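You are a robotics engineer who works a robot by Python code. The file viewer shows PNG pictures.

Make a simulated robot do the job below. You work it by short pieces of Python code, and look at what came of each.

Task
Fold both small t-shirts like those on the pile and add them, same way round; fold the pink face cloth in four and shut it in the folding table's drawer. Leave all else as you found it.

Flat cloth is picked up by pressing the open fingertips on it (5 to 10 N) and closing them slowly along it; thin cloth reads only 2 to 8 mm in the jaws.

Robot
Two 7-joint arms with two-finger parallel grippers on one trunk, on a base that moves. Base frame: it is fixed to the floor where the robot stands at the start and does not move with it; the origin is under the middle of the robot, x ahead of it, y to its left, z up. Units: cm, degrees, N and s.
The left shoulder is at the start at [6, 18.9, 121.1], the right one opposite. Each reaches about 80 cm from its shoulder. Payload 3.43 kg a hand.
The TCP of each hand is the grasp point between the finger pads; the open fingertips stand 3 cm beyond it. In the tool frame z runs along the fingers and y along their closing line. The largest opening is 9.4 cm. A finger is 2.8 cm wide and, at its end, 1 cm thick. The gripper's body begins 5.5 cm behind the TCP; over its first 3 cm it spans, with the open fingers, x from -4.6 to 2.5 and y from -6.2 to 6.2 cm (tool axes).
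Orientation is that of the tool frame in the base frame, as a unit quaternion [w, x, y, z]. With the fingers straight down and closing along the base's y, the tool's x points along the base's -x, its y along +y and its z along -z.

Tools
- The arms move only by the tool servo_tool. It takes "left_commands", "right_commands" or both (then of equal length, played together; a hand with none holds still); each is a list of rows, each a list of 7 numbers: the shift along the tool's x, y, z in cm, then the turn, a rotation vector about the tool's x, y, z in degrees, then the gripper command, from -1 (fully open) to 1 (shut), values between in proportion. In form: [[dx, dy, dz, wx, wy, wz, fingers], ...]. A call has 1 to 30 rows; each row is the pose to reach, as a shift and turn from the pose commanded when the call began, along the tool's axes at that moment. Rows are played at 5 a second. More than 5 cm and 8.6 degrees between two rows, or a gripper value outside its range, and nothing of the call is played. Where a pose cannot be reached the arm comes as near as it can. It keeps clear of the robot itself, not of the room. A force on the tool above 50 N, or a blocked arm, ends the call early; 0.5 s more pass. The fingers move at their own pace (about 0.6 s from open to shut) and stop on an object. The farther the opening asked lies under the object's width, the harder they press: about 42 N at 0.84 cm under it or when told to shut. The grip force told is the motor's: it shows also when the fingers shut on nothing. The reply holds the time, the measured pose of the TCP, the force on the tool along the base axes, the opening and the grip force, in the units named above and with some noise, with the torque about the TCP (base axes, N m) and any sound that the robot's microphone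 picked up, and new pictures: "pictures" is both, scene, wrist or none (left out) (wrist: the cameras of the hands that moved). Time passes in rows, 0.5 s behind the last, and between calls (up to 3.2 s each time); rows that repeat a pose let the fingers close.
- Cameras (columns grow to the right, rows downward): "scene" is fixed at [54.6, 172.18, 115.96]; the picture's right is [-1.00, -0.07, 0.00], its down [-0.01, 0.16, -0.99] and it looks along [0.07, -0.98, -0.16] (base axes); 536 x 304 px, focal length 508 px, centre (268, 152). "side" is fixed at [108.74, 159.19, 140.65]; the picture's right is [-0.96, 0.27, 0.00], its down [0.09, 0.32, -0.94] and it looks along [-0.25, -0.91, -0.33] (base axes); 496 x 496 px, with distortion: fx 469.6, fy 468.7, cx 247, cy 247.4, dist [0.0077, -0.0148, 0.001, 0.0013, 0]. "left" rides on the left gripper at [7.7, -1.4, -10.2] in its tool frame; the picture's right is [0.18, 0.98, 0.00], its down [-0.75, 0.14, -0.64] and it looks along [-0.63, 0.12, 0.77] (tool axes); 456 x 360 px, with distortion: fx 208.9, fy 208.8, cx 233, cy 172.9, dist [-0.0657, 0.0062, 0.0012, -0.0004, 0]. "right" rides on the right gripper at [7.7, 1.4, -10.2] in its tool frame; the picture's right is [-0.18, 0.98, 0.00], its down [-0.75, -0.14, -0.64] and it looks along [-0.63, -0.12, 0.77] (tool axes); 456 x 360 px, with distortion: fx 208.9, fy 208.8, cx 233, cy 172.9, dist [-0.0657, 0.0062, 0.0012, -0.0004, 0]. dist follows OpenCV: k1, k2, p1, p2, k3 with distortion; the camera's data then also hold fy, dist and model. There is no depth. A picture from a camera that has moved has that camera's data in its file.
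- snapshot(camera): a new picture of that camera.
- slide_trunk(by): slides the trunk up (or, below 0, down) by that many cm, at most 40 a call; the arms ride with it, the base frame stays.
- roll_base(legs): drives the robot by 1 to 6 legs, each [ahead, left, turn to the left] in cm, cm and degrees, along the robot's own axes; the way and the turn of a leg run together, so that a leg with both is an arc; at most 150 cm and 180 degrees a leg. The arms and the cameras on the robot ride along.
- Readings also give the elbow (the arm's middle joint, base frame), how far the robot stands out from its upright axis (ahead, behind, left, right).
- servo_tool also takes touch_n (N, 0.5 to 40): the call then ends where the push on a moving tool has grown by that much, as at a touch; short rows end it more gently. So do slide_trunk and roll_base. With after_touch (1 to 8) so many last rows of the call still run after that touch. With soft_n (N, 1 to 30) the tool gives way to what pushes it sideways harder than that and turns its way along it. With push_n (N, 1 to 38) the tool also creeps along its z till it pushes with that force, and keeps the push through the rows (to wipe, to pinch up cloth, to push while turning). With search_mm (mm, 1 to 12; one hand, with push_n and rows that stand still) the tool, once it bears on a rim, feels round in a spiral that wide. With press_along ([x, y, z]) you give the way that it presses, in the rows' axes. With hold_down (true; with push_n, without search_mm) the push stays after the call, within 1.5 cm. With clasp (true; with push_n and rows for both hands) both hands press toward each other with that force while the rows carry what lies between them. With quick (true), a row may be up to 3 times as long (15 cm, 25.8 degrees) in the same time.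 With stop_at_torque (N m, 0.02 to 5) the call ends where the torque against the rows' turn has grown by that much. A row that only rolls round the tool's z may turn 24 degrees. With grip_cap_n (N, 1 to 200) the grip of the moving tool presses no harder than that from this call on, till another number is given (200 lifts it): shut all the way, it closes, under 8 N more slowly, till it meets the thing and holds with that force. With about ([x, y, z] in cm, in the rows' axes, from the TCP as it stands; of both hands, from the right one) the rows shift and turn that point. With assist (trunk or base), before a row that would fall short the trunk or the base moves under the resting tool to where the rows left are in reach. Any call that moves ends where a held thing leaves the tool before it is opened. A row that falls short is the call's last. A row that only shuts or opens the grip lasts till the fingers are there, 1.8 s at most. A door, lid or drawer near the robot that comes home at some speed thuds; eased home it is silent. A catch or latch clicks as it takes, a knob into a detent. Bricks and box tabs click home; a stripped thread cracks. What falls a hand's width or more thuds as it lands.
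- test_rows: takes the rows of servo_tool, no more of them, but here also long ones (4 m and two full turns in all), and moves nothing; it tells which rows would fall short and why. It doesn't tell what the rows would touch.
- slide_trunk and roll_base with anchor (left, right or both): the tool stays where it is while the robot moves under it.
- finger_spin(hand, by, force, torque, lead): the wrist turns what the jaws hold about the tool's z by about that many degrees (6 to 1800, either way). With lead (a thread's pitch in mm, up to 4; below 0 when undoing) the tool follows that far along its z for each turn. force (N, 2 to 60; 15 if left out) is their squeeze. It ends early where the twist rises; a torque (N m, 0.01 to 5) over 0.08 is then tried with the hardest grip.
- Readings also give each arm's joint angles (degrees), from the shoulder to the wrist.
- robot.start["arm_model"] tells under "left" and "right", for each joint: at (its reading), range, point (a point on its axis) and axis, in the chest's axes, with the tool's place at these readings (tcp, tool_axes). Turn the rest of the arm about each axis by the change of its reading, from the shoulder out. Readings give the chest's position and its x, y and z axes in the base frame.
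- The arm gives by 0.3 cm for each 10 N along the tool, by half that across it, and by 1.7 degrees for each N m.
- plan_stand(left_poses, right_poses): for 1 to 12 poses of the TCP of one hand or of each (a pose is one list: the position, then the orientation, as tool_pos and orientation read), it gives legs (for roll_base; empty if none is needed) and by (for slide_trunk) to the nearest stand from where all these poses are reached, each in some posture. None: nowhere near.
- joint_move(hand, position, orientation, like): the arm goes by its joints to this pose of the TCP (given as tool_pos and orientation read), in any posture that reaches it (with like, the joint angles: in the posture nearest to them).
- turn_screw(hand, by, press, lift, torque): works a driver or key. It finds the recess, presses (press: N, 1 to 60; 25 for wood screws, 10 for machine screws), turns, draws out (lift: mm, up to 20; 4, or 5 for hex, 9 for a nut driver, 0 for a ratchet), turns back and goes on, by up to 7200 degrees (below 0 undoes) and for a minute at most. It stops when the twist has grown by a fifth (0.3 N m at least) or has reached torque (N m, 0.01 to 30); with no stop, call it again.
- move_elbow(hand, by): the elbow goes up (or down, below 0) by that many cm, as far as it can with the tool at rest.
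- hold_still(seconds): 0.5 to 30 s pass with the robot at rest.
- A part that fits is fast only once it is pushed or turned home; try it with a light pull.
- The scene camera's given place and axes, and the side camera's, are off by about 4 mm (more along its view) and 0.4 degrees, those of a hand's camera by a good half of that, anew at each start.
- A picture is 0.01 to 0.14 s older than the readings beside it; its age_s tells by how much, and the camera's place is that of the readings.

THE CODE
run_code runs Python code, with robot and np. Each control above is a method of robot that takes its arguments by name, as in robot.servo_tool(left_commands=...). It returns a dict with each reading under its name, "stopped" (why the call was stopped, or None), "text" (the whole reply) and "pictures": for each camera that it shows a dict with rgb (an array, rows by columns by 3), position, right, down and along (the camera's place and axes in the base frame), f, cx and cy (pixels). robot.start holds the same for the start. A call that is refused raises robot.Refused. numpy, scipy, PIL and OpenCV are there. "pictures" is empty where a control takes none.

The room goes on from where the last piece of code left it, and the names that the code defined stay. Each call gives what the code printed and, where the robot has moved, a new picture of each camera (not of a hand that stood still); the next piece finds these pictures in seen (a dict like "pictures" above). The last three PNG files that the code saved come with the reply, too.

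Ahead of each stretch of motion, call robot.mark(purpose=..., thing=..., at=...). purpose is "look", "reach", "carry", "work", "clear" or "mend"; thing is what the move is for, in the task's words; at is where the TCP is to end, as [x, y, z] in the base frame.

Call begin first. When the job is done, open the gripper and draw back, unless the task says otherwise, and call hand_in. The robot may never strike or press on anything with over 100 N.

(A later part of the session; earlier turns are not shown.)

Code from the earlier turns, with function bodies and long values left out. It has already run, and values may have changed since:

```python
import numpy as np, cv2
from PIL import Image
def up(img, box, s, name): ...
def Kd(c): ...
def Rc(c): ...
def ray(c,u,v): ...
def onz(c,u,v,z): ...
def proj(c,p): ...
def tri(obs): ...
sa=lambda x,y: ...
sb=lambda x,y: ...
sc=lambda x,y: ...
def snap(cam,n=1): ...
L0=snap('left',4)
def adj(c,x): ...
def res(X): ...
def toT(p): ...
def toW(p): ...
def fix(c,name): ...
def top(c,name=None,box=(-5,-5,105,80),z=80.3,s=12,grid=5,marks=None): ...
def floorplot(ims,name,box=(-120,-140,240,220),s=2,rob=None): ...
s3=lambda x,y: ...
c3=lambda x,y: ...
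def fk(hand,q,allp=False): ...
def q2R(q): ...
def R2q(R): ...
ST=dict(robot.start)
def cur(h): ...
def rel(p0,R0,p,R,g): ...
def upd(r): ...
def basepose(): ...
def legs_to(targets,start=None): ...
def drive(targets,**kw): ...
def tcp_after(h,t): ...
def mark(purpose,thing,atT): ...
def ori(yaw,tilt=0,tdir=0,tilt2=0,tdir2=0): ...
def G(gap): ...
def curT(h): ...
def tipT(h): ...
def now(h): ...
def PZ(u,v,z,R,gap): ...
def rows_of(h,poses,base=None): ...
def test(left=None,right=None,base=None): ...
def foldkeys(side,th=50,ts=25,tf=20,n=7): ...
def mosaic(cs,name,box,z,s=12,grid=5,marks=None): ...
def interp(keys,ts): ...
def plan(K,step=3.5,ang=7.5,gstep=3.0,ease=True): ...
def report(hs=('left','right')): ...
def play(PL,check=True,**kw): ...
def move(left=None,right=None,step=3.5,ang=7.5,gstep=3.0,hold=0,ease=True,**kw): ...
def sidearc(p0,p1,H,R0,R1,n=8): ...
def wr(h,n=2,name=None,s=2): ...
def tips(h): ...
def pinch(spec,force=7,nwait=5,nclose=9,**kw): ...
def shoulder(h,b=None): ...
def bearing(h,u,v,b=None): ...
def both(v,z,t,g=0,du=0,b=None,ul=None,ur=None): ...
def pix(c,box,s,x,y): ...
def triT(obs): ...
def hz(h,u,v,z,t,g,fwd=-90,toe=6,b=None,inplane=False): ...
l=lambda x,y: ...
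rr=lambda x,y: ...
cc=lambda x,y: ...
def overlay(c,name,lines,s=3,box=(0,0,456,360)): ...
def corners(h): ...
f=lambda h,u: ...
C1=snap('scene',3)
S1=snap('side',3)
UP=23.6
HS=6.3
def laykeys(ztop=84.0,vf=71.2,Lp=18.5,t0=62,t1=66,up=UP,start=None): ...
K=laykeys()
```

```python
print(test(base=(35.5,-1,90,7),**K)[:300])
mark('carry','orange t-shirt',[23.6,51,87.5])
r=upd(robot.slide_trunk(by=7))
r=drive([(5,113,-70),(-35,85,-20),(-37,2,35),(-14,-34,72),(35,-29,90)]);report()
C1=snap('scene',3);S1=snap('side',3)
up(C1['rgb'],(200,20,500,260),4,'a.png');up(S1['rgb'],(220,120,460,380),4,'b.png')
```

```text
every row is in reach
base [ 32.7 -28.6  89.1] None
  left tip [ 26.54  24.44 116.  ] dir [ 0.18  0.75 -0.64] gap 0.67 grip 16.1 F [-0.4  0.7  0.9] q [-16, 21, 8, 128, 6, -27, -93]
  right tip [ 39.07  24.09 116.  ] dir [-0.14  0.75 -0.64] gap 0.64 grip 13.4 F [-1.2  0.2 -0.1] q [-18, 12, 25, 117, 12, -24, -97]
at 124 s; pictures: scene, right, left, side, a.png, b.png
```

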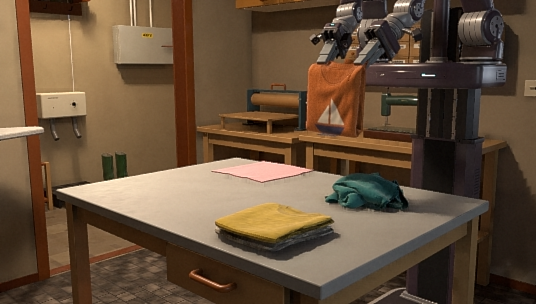

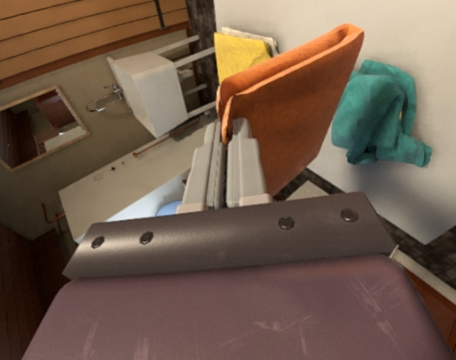

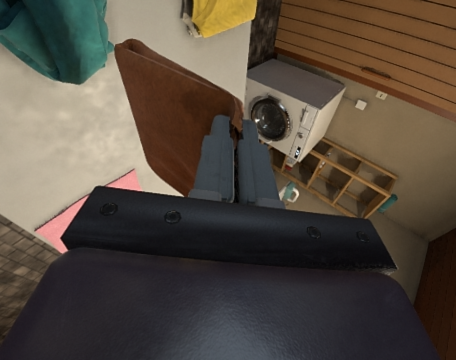

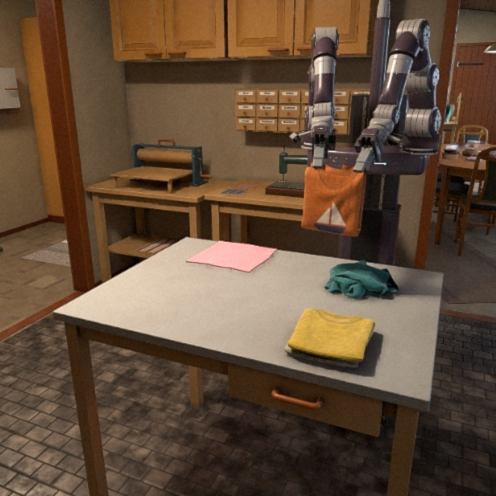

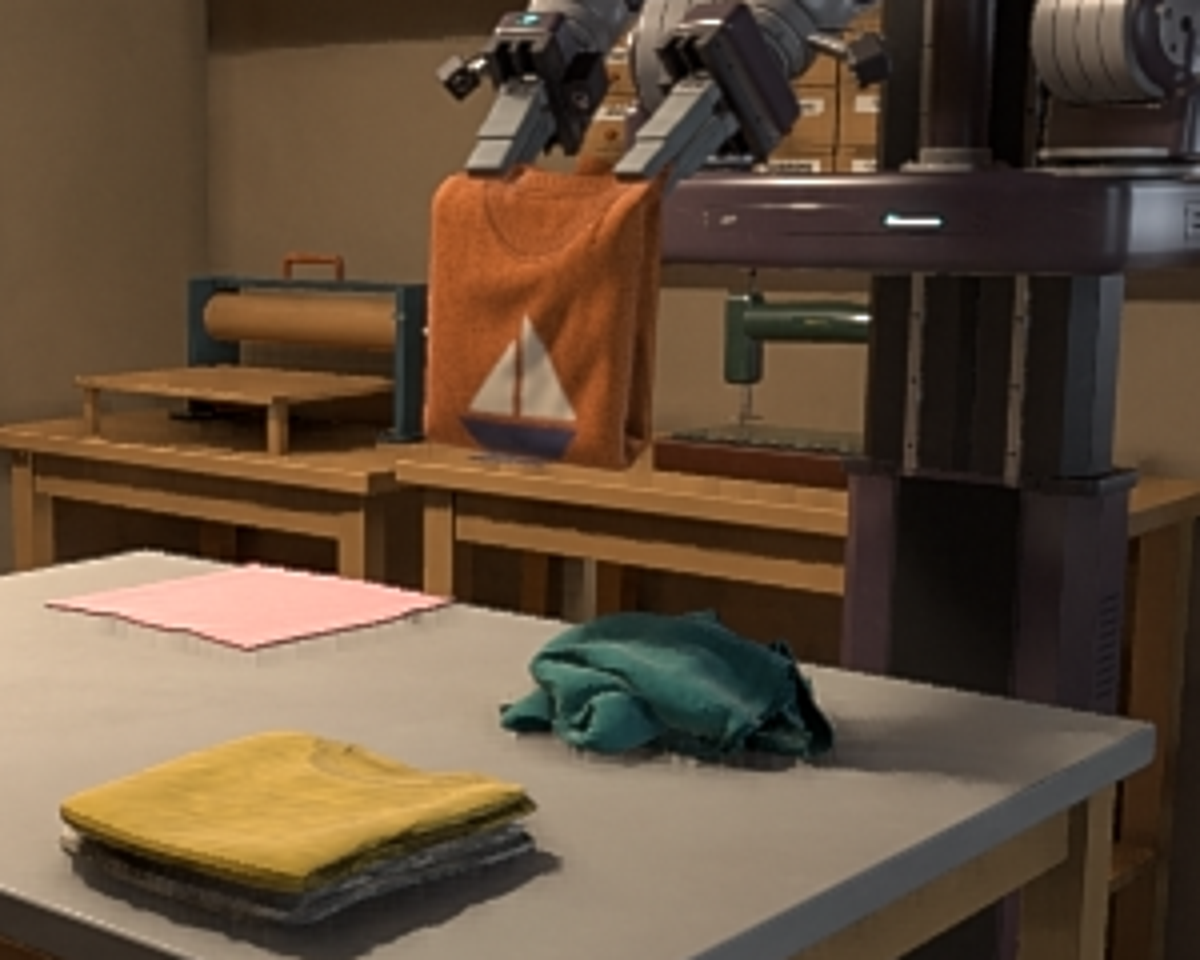

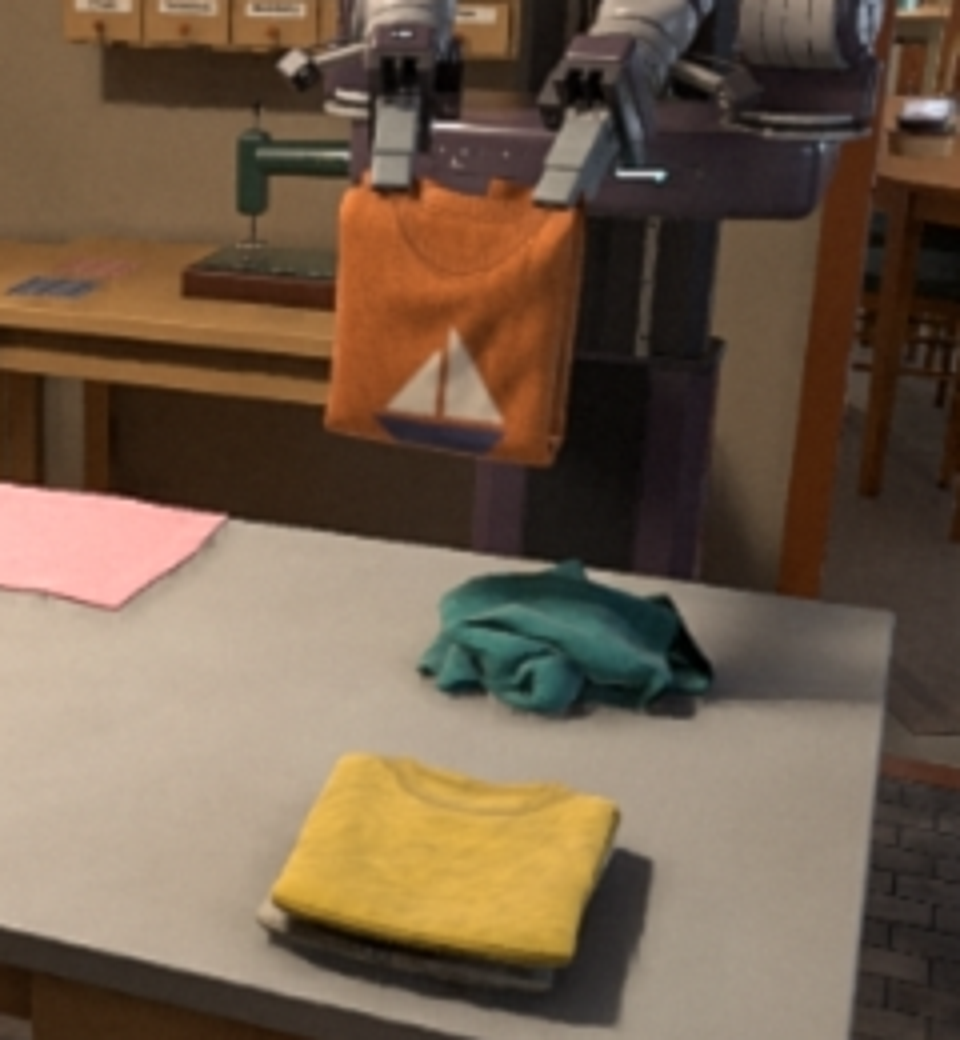

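```python
TV=[wr('left',3),wr('right',3)]
Cc1,Ss1=fix(C1,'scene'),fix(S1,'side')
cc=lambda x,y:pix(Cc1,(200,20),4,x,y);ss=lambda x,y:pix(Ss1,(220,120),4,x,y)
for k,o in {'bot +u':[cc(424,440),ss(327,428)],'bot -u':[cc(630,470),ss(552,466)],'tipR':[cc(484,172),ss(390,189)],'tipL':[cc(632,177),ss(552,204)],'y1':[cc(62,812),ss(274,896)],'y2':[cc(298,882),ss(572,958)],'y3':[cc(528,795),ss(619,803)],'y4':[cc(268,733),ss(347,755)],'collar mid':[cc(372,778),ss(470,810)]}.items(): print(k,triT(o))
r=drive([(35.5,-2,90)]);report()
TV+=[wr('left',3),wr('right',3)]
```

```text
bot +u (array([42.1, 26.6, 98.5]), np.float64(0.3))
bot -u (array([24.6, 27.1, 97.9]), np.float64(0.1))
tipR (array([ 38.4,  24.9, 117.1]), np.float64(0.1))
tipL (array([ 26.5,  24.7, 116.7]), np.float64(0.2))
y1 (array([31.4, 69.9, 83.4]), np.float64(0.4))
y2 (array([14.3, 69.9, 83.6]), np.float64(0.4))
y3 (array([14.8, 50.8, 83.5]), np.float64(0.6))
y4 (array([32.1, 53.1, 84.4]), np.float64(1.0))
collar mid (array([23.5, 54. , 83.1]), np.float64(0.8))
base [35.4 -1.8 89.4] None
  left tip [ 28.92  51.03 115.97] dir [ 0.17  0.75 -0.64] gap 0.67 grip 15.3 F [0.  0.9 0.3] q [-16, 21, 8, 128, 6, -27, -93]
  right tip [ 41.47  50.87 115.96] dir [-0.15  0.75 -0.64] gap 0.64 grip 13.8 F [-1.   0.2 -0.5] q [-18, 12, 25, 117, 12, -24, -97]
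at 127 s; pictures: scene, right, left, side
```

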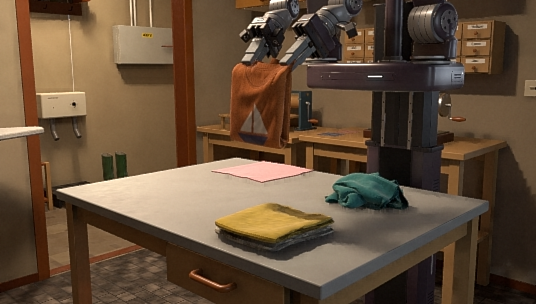

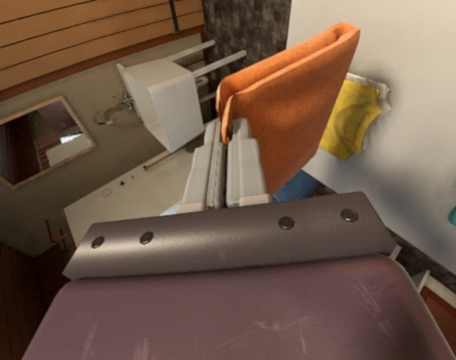

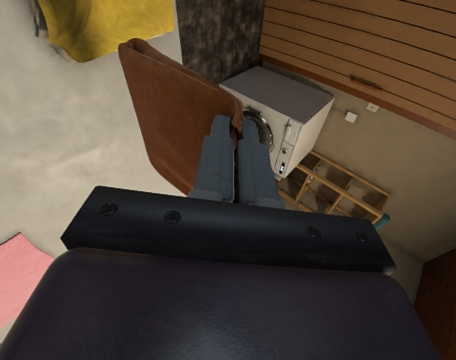

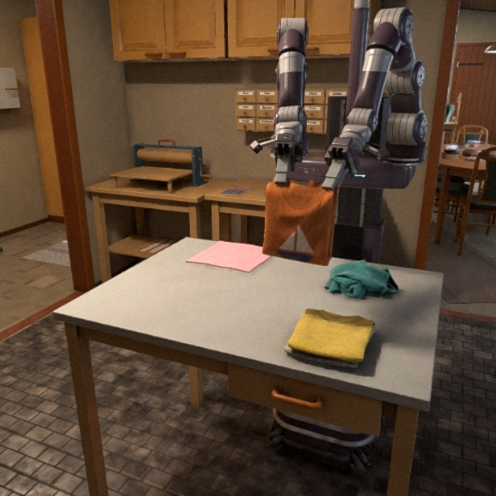

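```python
HC=22.7;HS=6.28
def pair(v,z,t,g=0,hc=None,hs=None,toe=12):
    hc=HC if hc is None else hc;hs=HS if hs is None else hs
    return hz('left',hc-hs,v,z,t,g,fwd=90,toe=toe),hz('right',hc+hs,v,z,t,g,fwd=90,toe=toe)
def mv2(ks,**kw): return move(left=[k[0] for k in ks],right=[k[1] for k in ks],**kw)
r=mv2([pair(60,112,56,hc=28),pair(67,107,61,hc=23.5),pair(69.2,104,62)],step=2.2,hold=2)
C1=snap('scene',3);S1=snap('side',3)
up(C1['rgb'],(180,60,380,260),5,'a.png');up(S1['rgb'],(240,190,420,380),5,'b.png')
```

```text
["left joints allow a turn about the tool's z of: [90.0, -250.0]", "right joints allow a turn about the tool's z of: [330.0, -60.0]", 'stops so far: 1']
  left tip [ 16.43  69.28 104.03] dir [ 0.18  0.86 -0.47] gap 0.67 grip 15.9 F [-0.5  0.8  1.2] q [6, 61, 7, 86, -25, -38, -78]
  right tip [ 29.    69.21 104.03] dir [-0.18  0.86 -0.47] gap 0.64 grip 13.3 F [-1.   0.2 -0.3] q [-26, 63, 14, 65, 26, -27, -108]
at 132 s; pictures: scene, right, left, side, a.png, b.png
```

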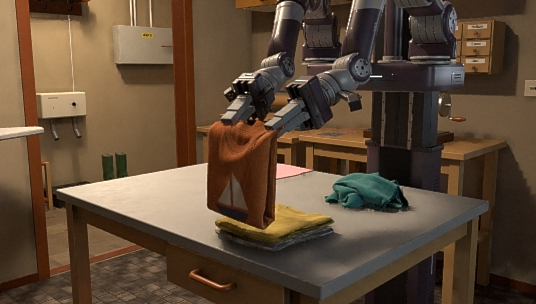

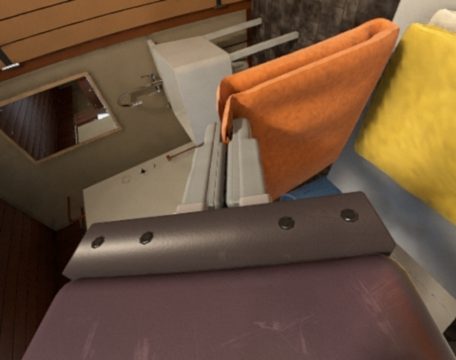

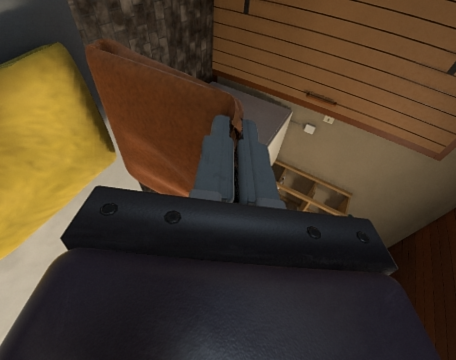

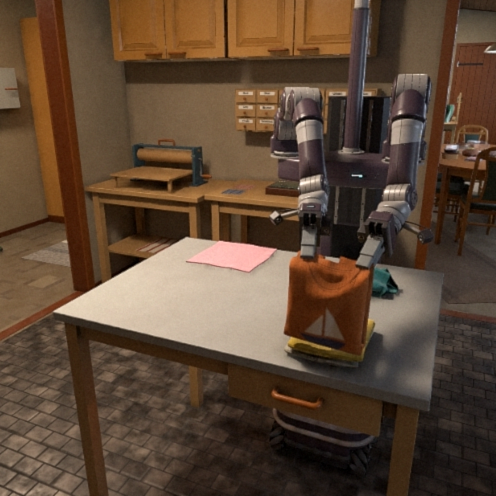

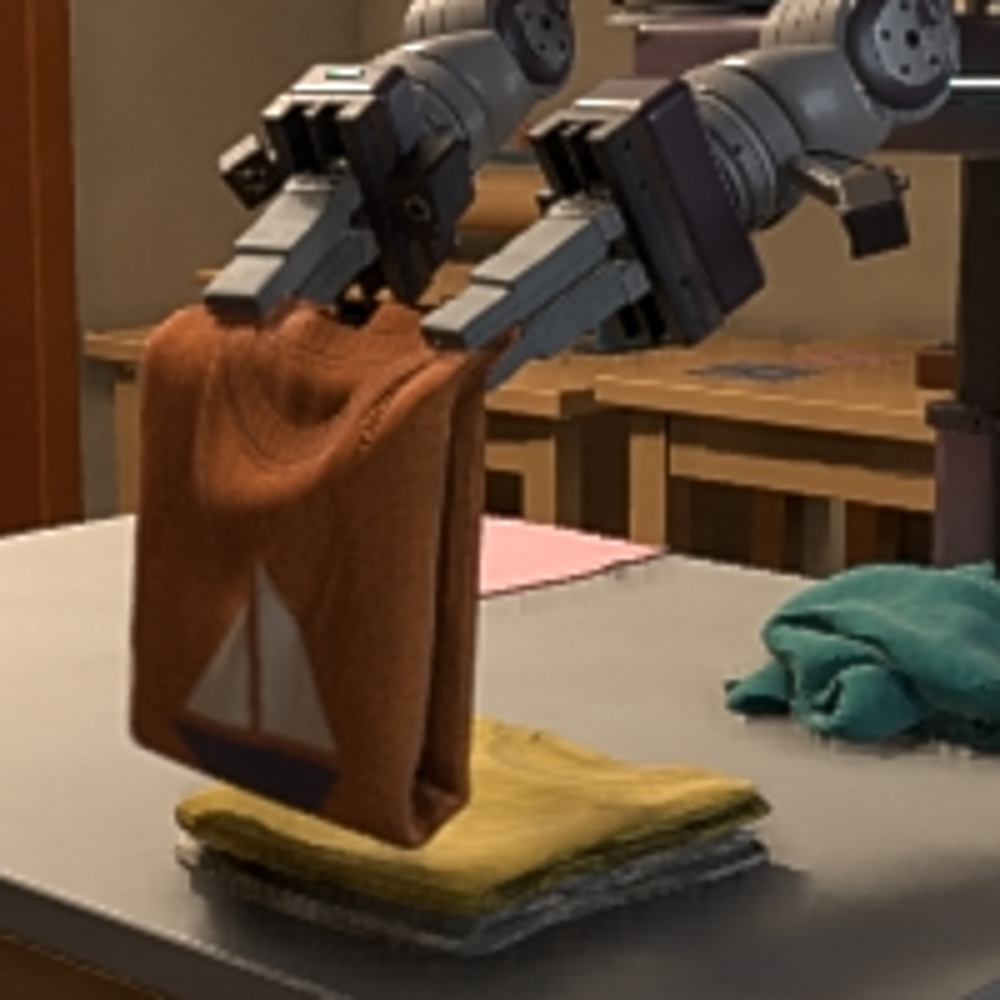

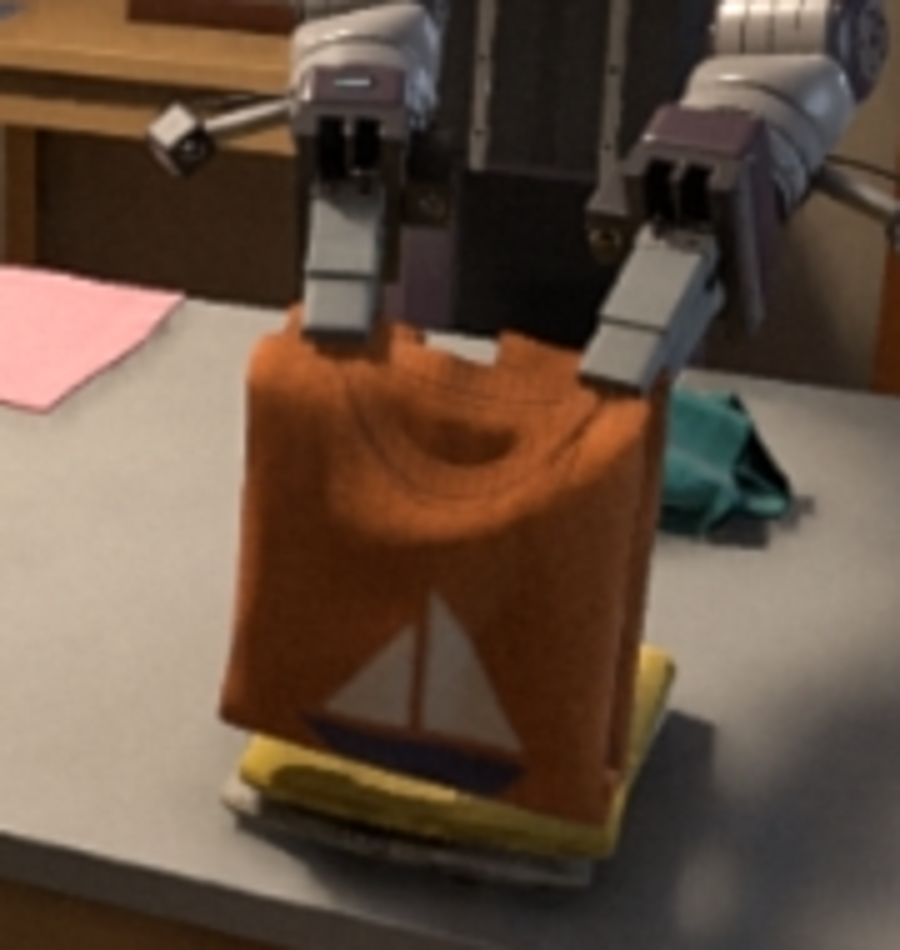

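```python
Cc1,Ss1=fix(C1,'scene'),fix(S1,'side')
cc=lambda x,y:pix(Cc1,(180,60),5,x,y);ss=lambda x,y:pix(Ss1,(240,190),5,x,y)
for k,o in {'bot +u':[cc(133,742),ss(222,718)],'bot -u':[cc(415,847),ss(605,823)],'bot -u back':[cc(468,805),ss(625,785)],'tipR':[cc(228,308),ss(336,336)],'tipL':[cc(440,340),ss(610,385)]}.items(): print(k,triT(o))
```

```text
bot +u (array([31.8, 71.8, 87. ]), np.float64(0.7))
bot -u (array([14.4, 72.9, 86.5]), np.float64(0.5))
bot -u back (array([14. , 70.6, 87.4]), np.float64(0.6))
tipR (array([ 27.9,  69.6, 105.3]), np.float64(0.6))
tipL (array([ 16.2,  69.5, 104.9]), np.float64(0.4))
at 132 s; pictures: none, as the robot has not moved
```

```python
ks=[pair(68.2,102.3,62,hc=22.8)]
v0,z0,v1,z1=68.2,101.6,52.4,86.1
for a in (10,25,40,55,70,82,90):
    s_,c_=np.sin(np.radians(a)),np.cos(np.radians(a));k=0.65+0.35/(s_+c_)
    ks.append(pair(v0-(v0-v1)*s_*k,z1+(z0-z1)*c_*k,62+5*a/90,hc=22.9))
r=mv2(ks,step=1.8,hold=1)
C1=snap('scene',3);S1=snap('side',3)
up(C1['rgb'],(190,140,390,270),6,'a.png');up(S1['rgb'],(250,240,420,390),6,'b.png');_=top(fix(S1,'side'),'c.png',box=(5,40,40,78),z=85.5,s=22)
```

```text
["left joints allow a turn about the tool's z of: [70.0, -260.0]", "right joints allow a turn about the tool's z of: [270.0, -80.0]", 'stops so far: 1']
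  left tip [16.63 52.33 86.08] dir [ 0.2   0.9  -0.39] gap 0.67 grip 15.8 F [-0.9  0.9  1.8] q [10, 80, 27, 86, -21, -79, -95]
  right tip [29.19 52.46 86.04] dir [-0.19  0.9  -0.39] gap 0.64 grip 13.5 F [-1.   0.1  0.1] q [-38, 78, 32, 67, 26, -64, -92]
at 136 s; pictures: scene, right, left, side, a.png, b.png, c.png
```

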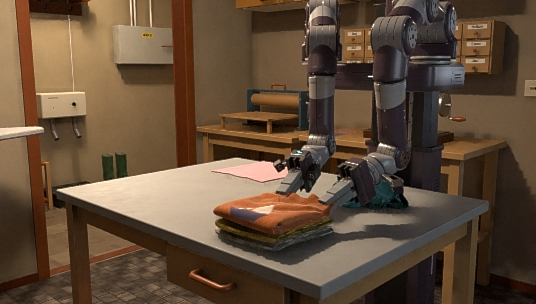

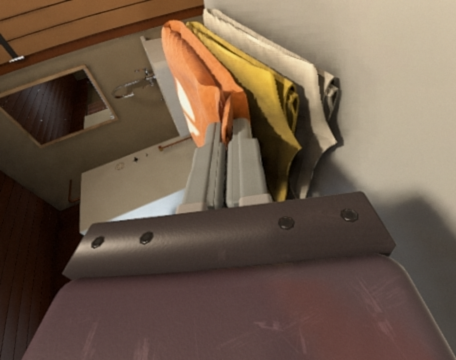

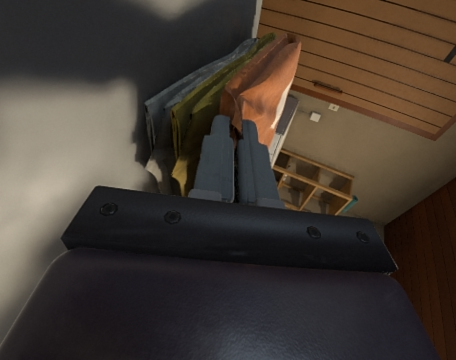

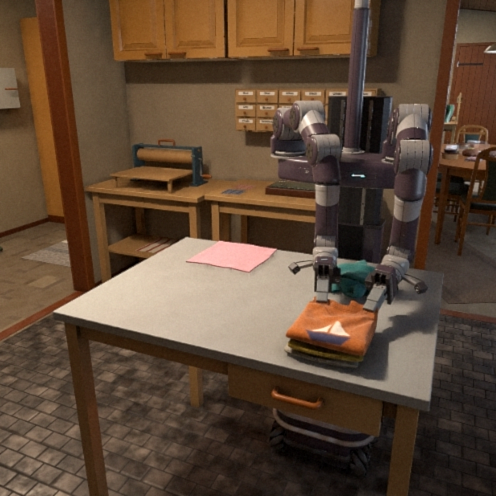

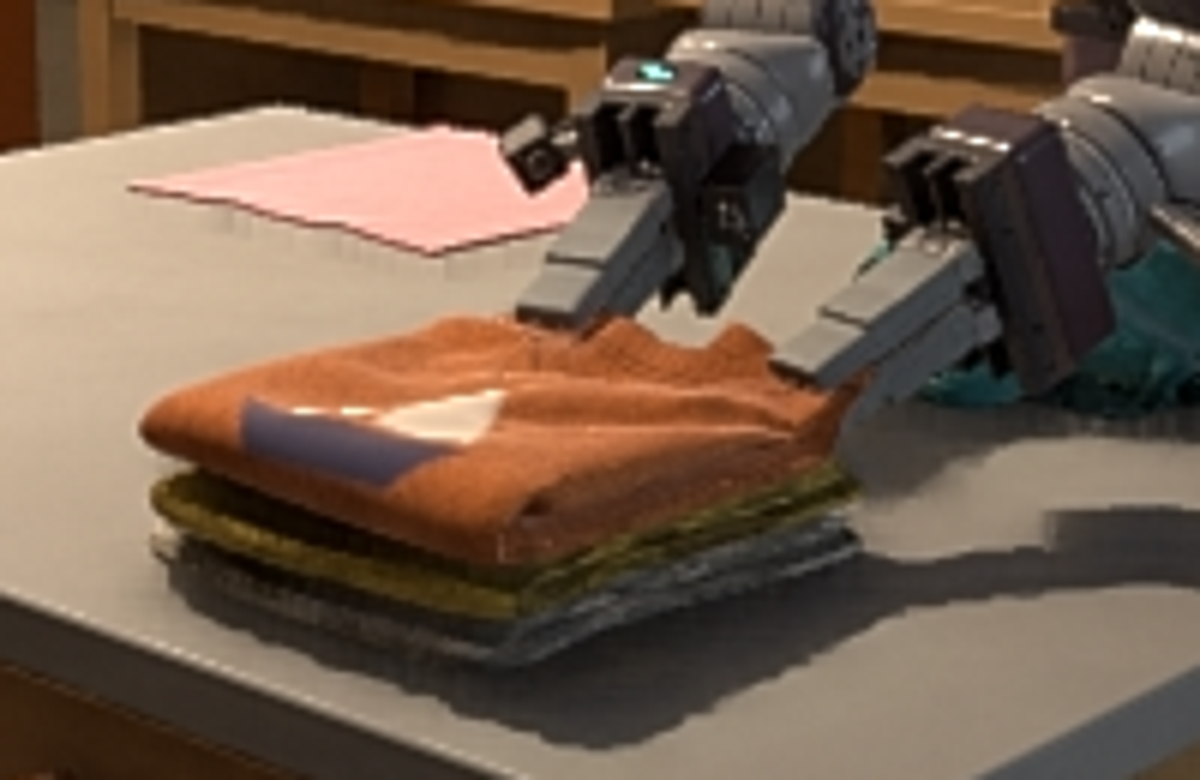

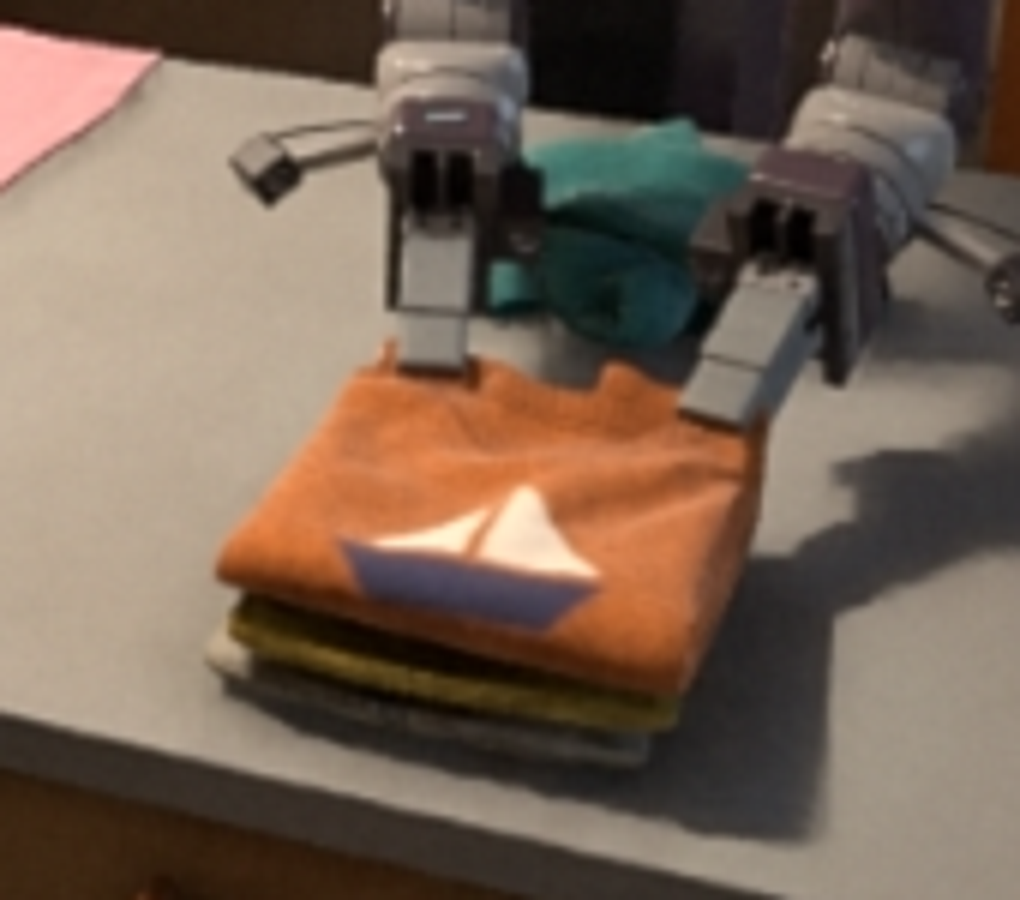

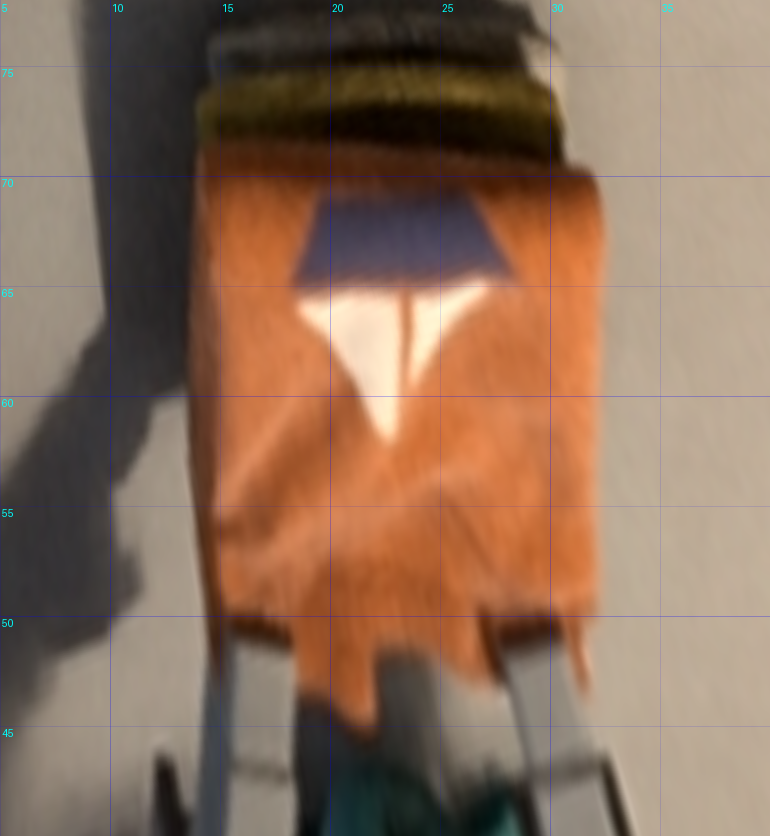

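```python
mark('clear','orange t-shirt',[23,42,93])
ks=[pair(52.3,85.6,68,0,hc=23.3),pair(52.2,86.2,68,2.6,hc=23.3),pair(49.5,86.4,68,3.0,hc=23.3,hs=6.8),pair(46,87.5,66,3.0,hc=23.3,hs=7.5),pair(44,94,55,4,hc=24,hs=10)]
r=mv2(ks,step=1.8,gstep=1.0)
C1=snap('scene',3);S1=snap('side',3)
up(C1['rgb'],(190,140,390,270),6,'a.png');up(S1['rgb'],(250,240,420,390),6,'b.png');_=top(fix(S1,'side'),'c.png',box=(5,40,40,78),z=85.5,s=22)
```

```text
["left joints allow a turn about the tool's z of: [70.0, -270.0]", "right joints allow a turn about the tool's z of: [260.0, -80.0]", 'stops so far: 1']
  left tip [14.02 43.98 94.1 ] dir [ 0.16  0.8  -0.57] gap 4.03 grip 0.1 F [-0.4  0.5  1.1] q [17, 58, 27, 119, -24, -77, -102]
  right tip [33.98 43.93 93.91] dir [-0.17  0.8  -0.57] gap 4.0 grip 0.1 F [-0.8  0.   0. ] q [-38, 48, 43, 99, 23, -64, -85]
at 139 s; pictures: scene, right, left, side, a.png, b.png, c.png
```

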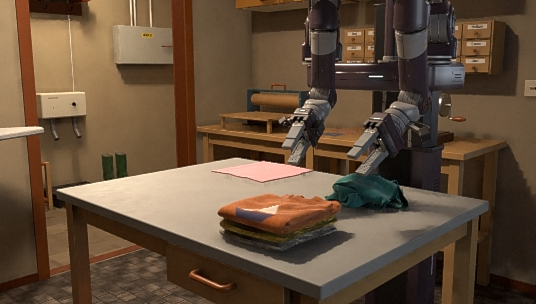

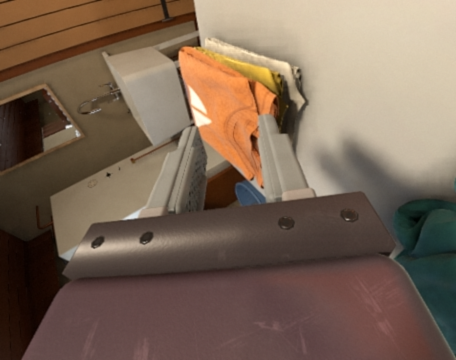

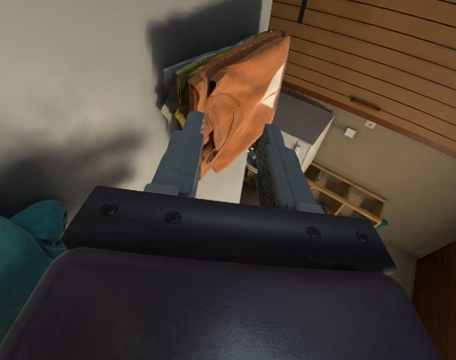

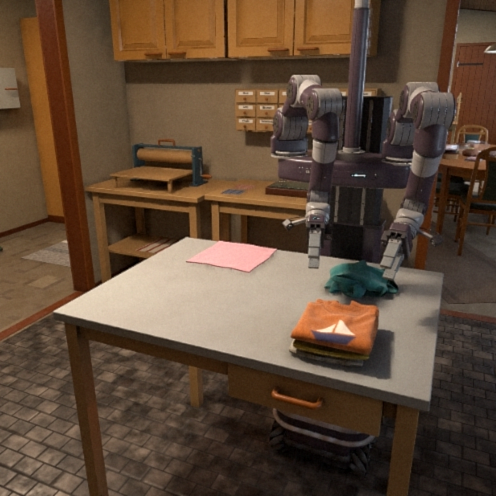

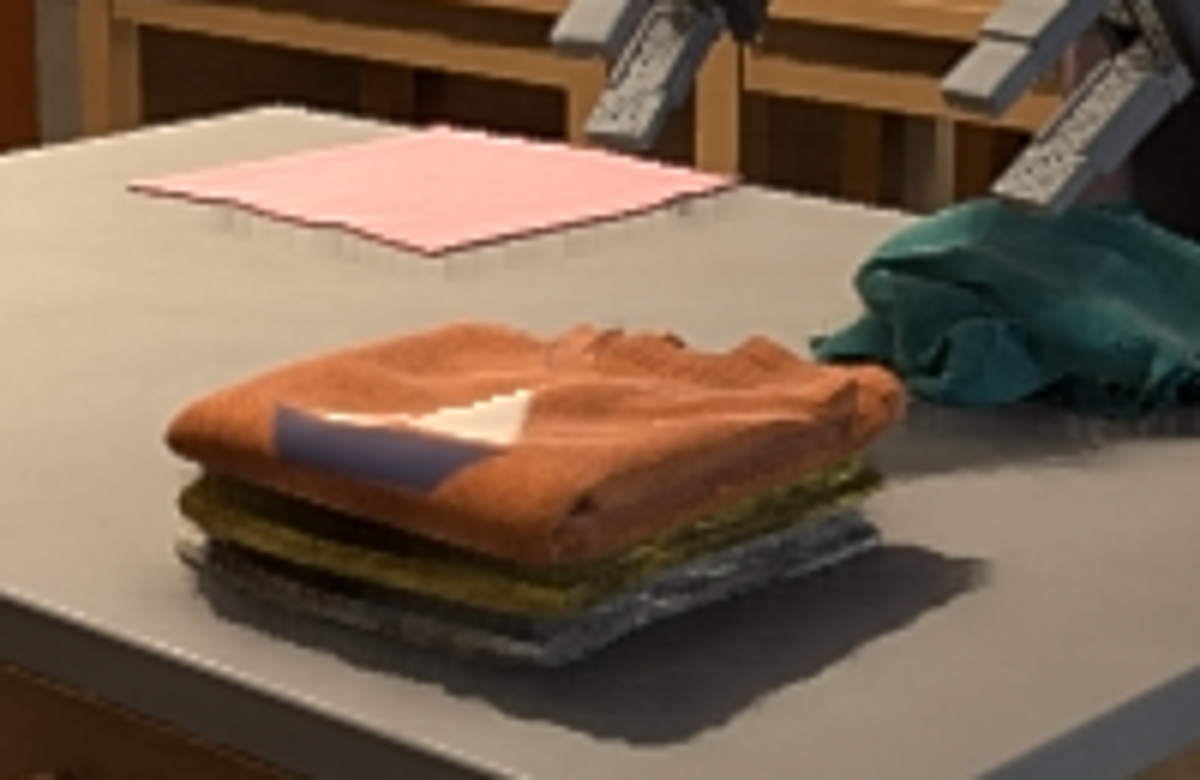

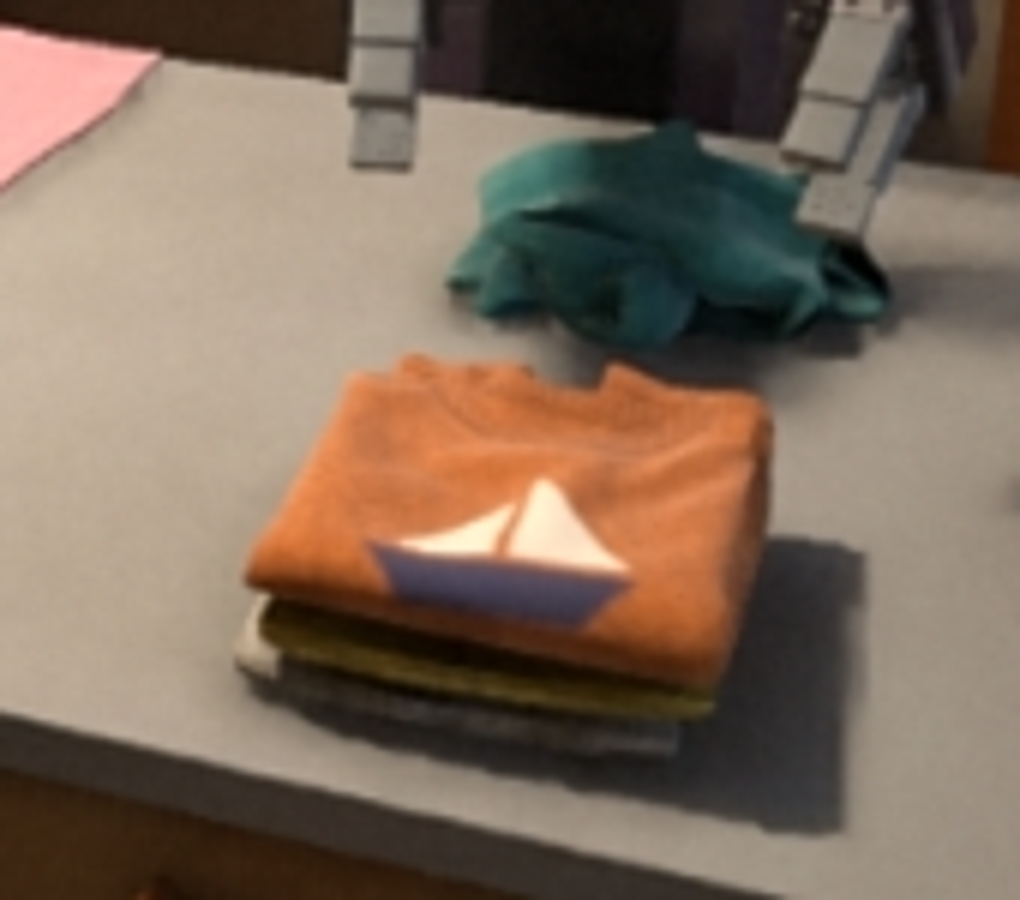

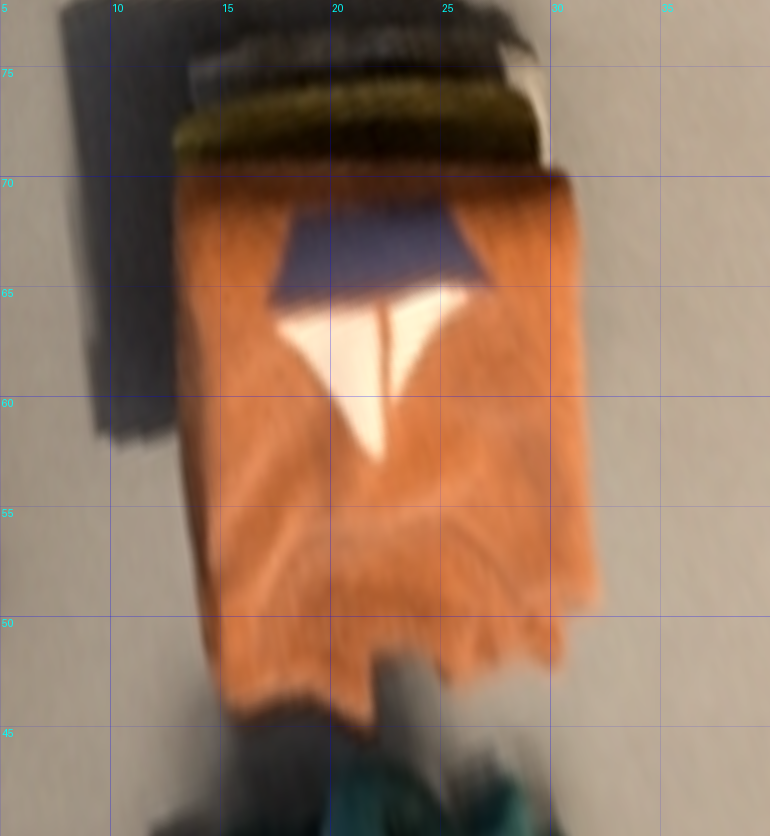

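```python
L1=wr('left',3);R1=wr('right',3)
a=Image.fromarray(L1['rgb'][10:200,140:330]).resize((760,760),Image.BICUBIC).rotate(90);b_=Image.fromarray(R1['rgb'][20:210,150:340]).resize((760,760),Image.BICUBIC).rotate(-90)
Image.fromarray(np.hstack([a,b_])).save('a.png')
mosaic([L0,TV[1],TV[0]],'b.png',(8,5,40,38),84,s=16)
up(TV[1]['rgb'],(320,45,450,180),8,'c.png')
```

```text
at 139 s; pictures: a.png, b.png, c.png
```

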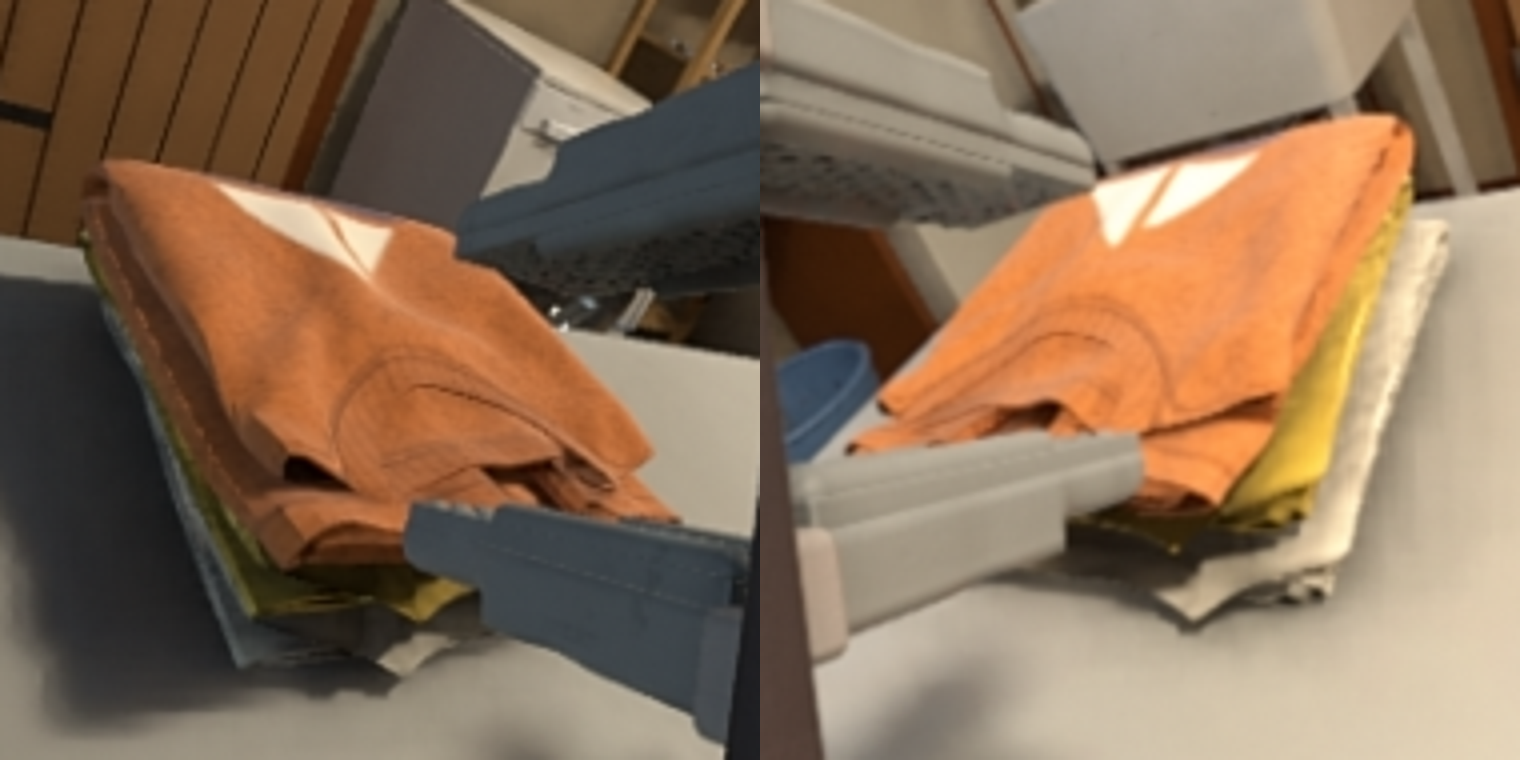

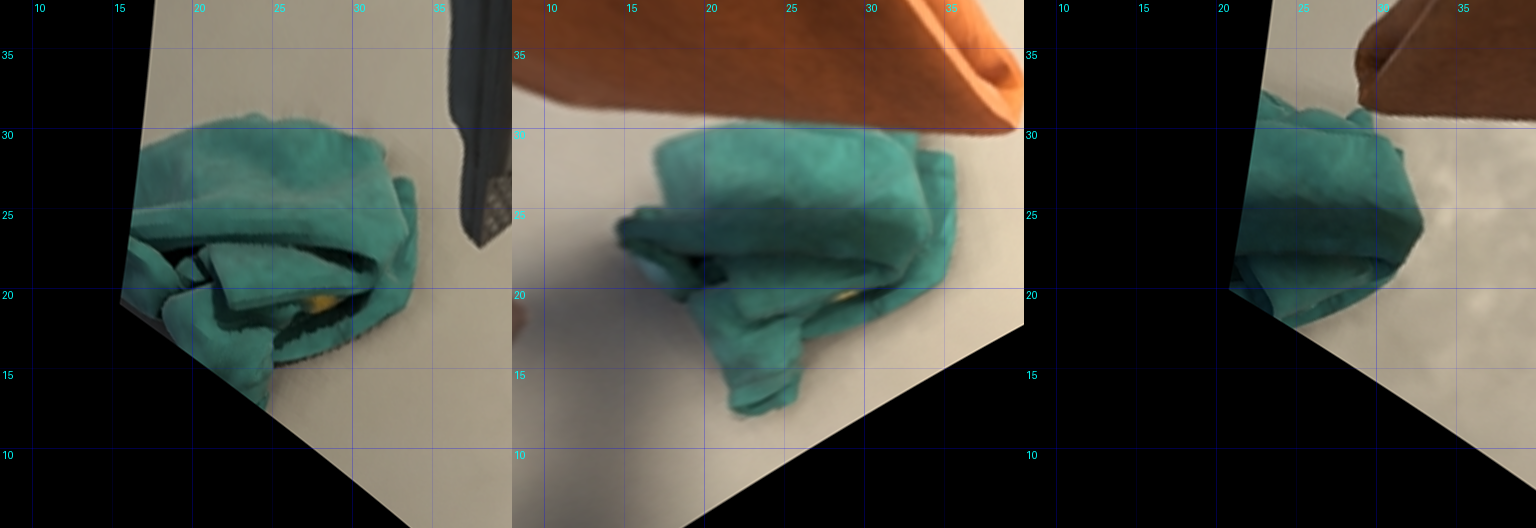

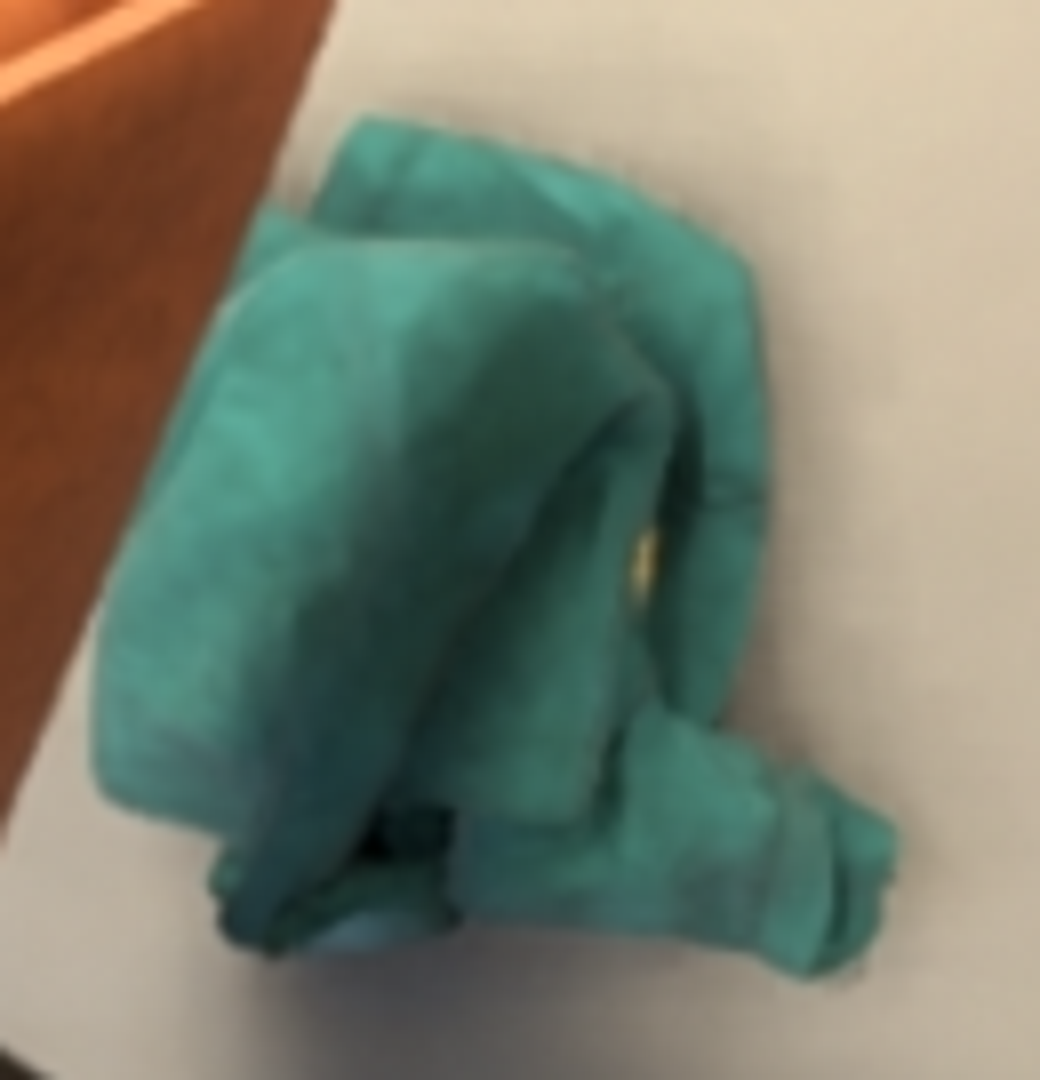

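```python
mark('reach','teal t-shirt',[24,14,86])
bl=bearing('left',17,36);br=bearing('right',40,38)
r=move(left=[PZ(15,41,99,ori(20,28,bearing('left',15,41)),6),PZ(17,38,102,ori(60),7)],right=[PZ(37,41,98,ori(175,28,bearing('right',37,41)),6),PZ(39,42,100,ori(150),7)])
if r:
    r=drive([(33,-24,90)]);report()
    L1=wr('left',4,'a.png',3);R1=wr('right',4,'b.png',3)
```

```text
NOT RUN: left hand would fall short: row 11, 12, 13 (row 11: the arm can't take that pose from this posture; short by 0.5 cm and 6.0 degrees; another posture of the arm reaches the last pose; with assist the robot looks for a place from which the rows are in reach)
right hand would fall short: row 10, 11, 12, 13 (row 10: the arm can't take that pose from this posture; short by 0.5 cm and 5.0 degrees; another posture of the arm reaches the last pose; with assist the robot looks for a place from which the rows are in reach)
at 139 s; pictures: scene, side
```

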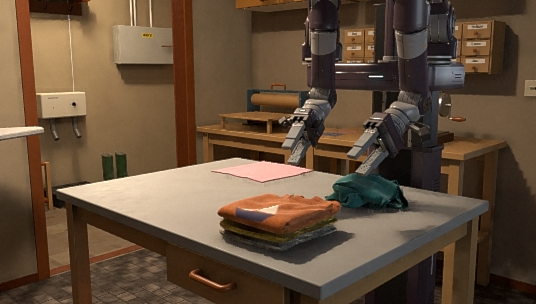

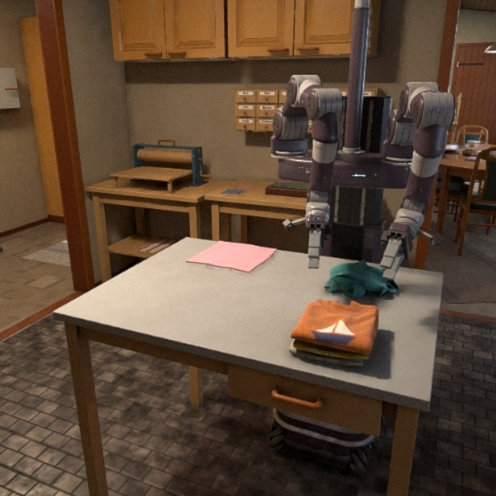

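```python
def AK(h,keys,n=4,b=None):
    """keys: (u,v,z,yaw,tilt,gap); the lean stays in the arm's plane"""
    out=[];keys=np.array(keys,float)
    seq=[keys[0]]+[keys[i]*(1-a)+keys[i+1]*a for i in range(len(keys)-1) for a in np.linspace(0,1,n+1)[1:]]
    for u,v,z,y,t,g in seq: out.append(PZ(u,v,z,ori(y,t,bearing(h,u,v,b)),g))
    return out
Lk=AK('left',[(14.5,43,96.5,10,38,5),(16,40,101,40,10,7),(17,38,102,60,0,7)])
Rk=AK('right',[(35.5,43,96,178,38,5),(38,42,99.5,160,10,7),(39,42,100,150,0,7)])
r=move(left=Lk,right=Rk)
if r:
    r=drive([(33,-24,90)]);report()
    L1=wr('left',4,'a.png',3);R1=wr('right',4,'b.png',3)
```

```text
["left joints allow a turn about the tool's z of: [140.0, -200.0]", "right joints allow a turn about the tool's z of: [210.0, -130.0]", 'stops so far: 1']
  left tip [ 17.04  38.08 102.  ] dir [ 0.   -0.01 -1.  ] gap 6.91 grip 0.0 F [ 0.2 -0.1 -0.4] q [0, 35, 7, 120, 0, 18, -30]
  right tip [ 39.04  42.13 100.04] dir [ 0. -0. -1.] gap 6.91 grip 0.0 F [-0.3  0.  -0.1] q [-22, 41, 15, 97, 0, 28, -38]
base [ 32.9 -24.4  90. ] None
  left tip [ 14.33  15.27 102.01] dir [ 0.   -0.01 -1.  ] gap 6.91 grip 0.1 F [ 0.2  0.1 -0.4] q [0, 35, 7, 120, 0, 18, -30]
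  right tip [ 36.39  19.5  100.05] dir [ 0.  0. -1.] gap 6.91 grip 0.1 F [-0.4 -0.   0.2] q [-22, 41, 15, 97, 0, 28, -38]
at 144 s; pictures: scene, right, left, side, a.png, b.png
```

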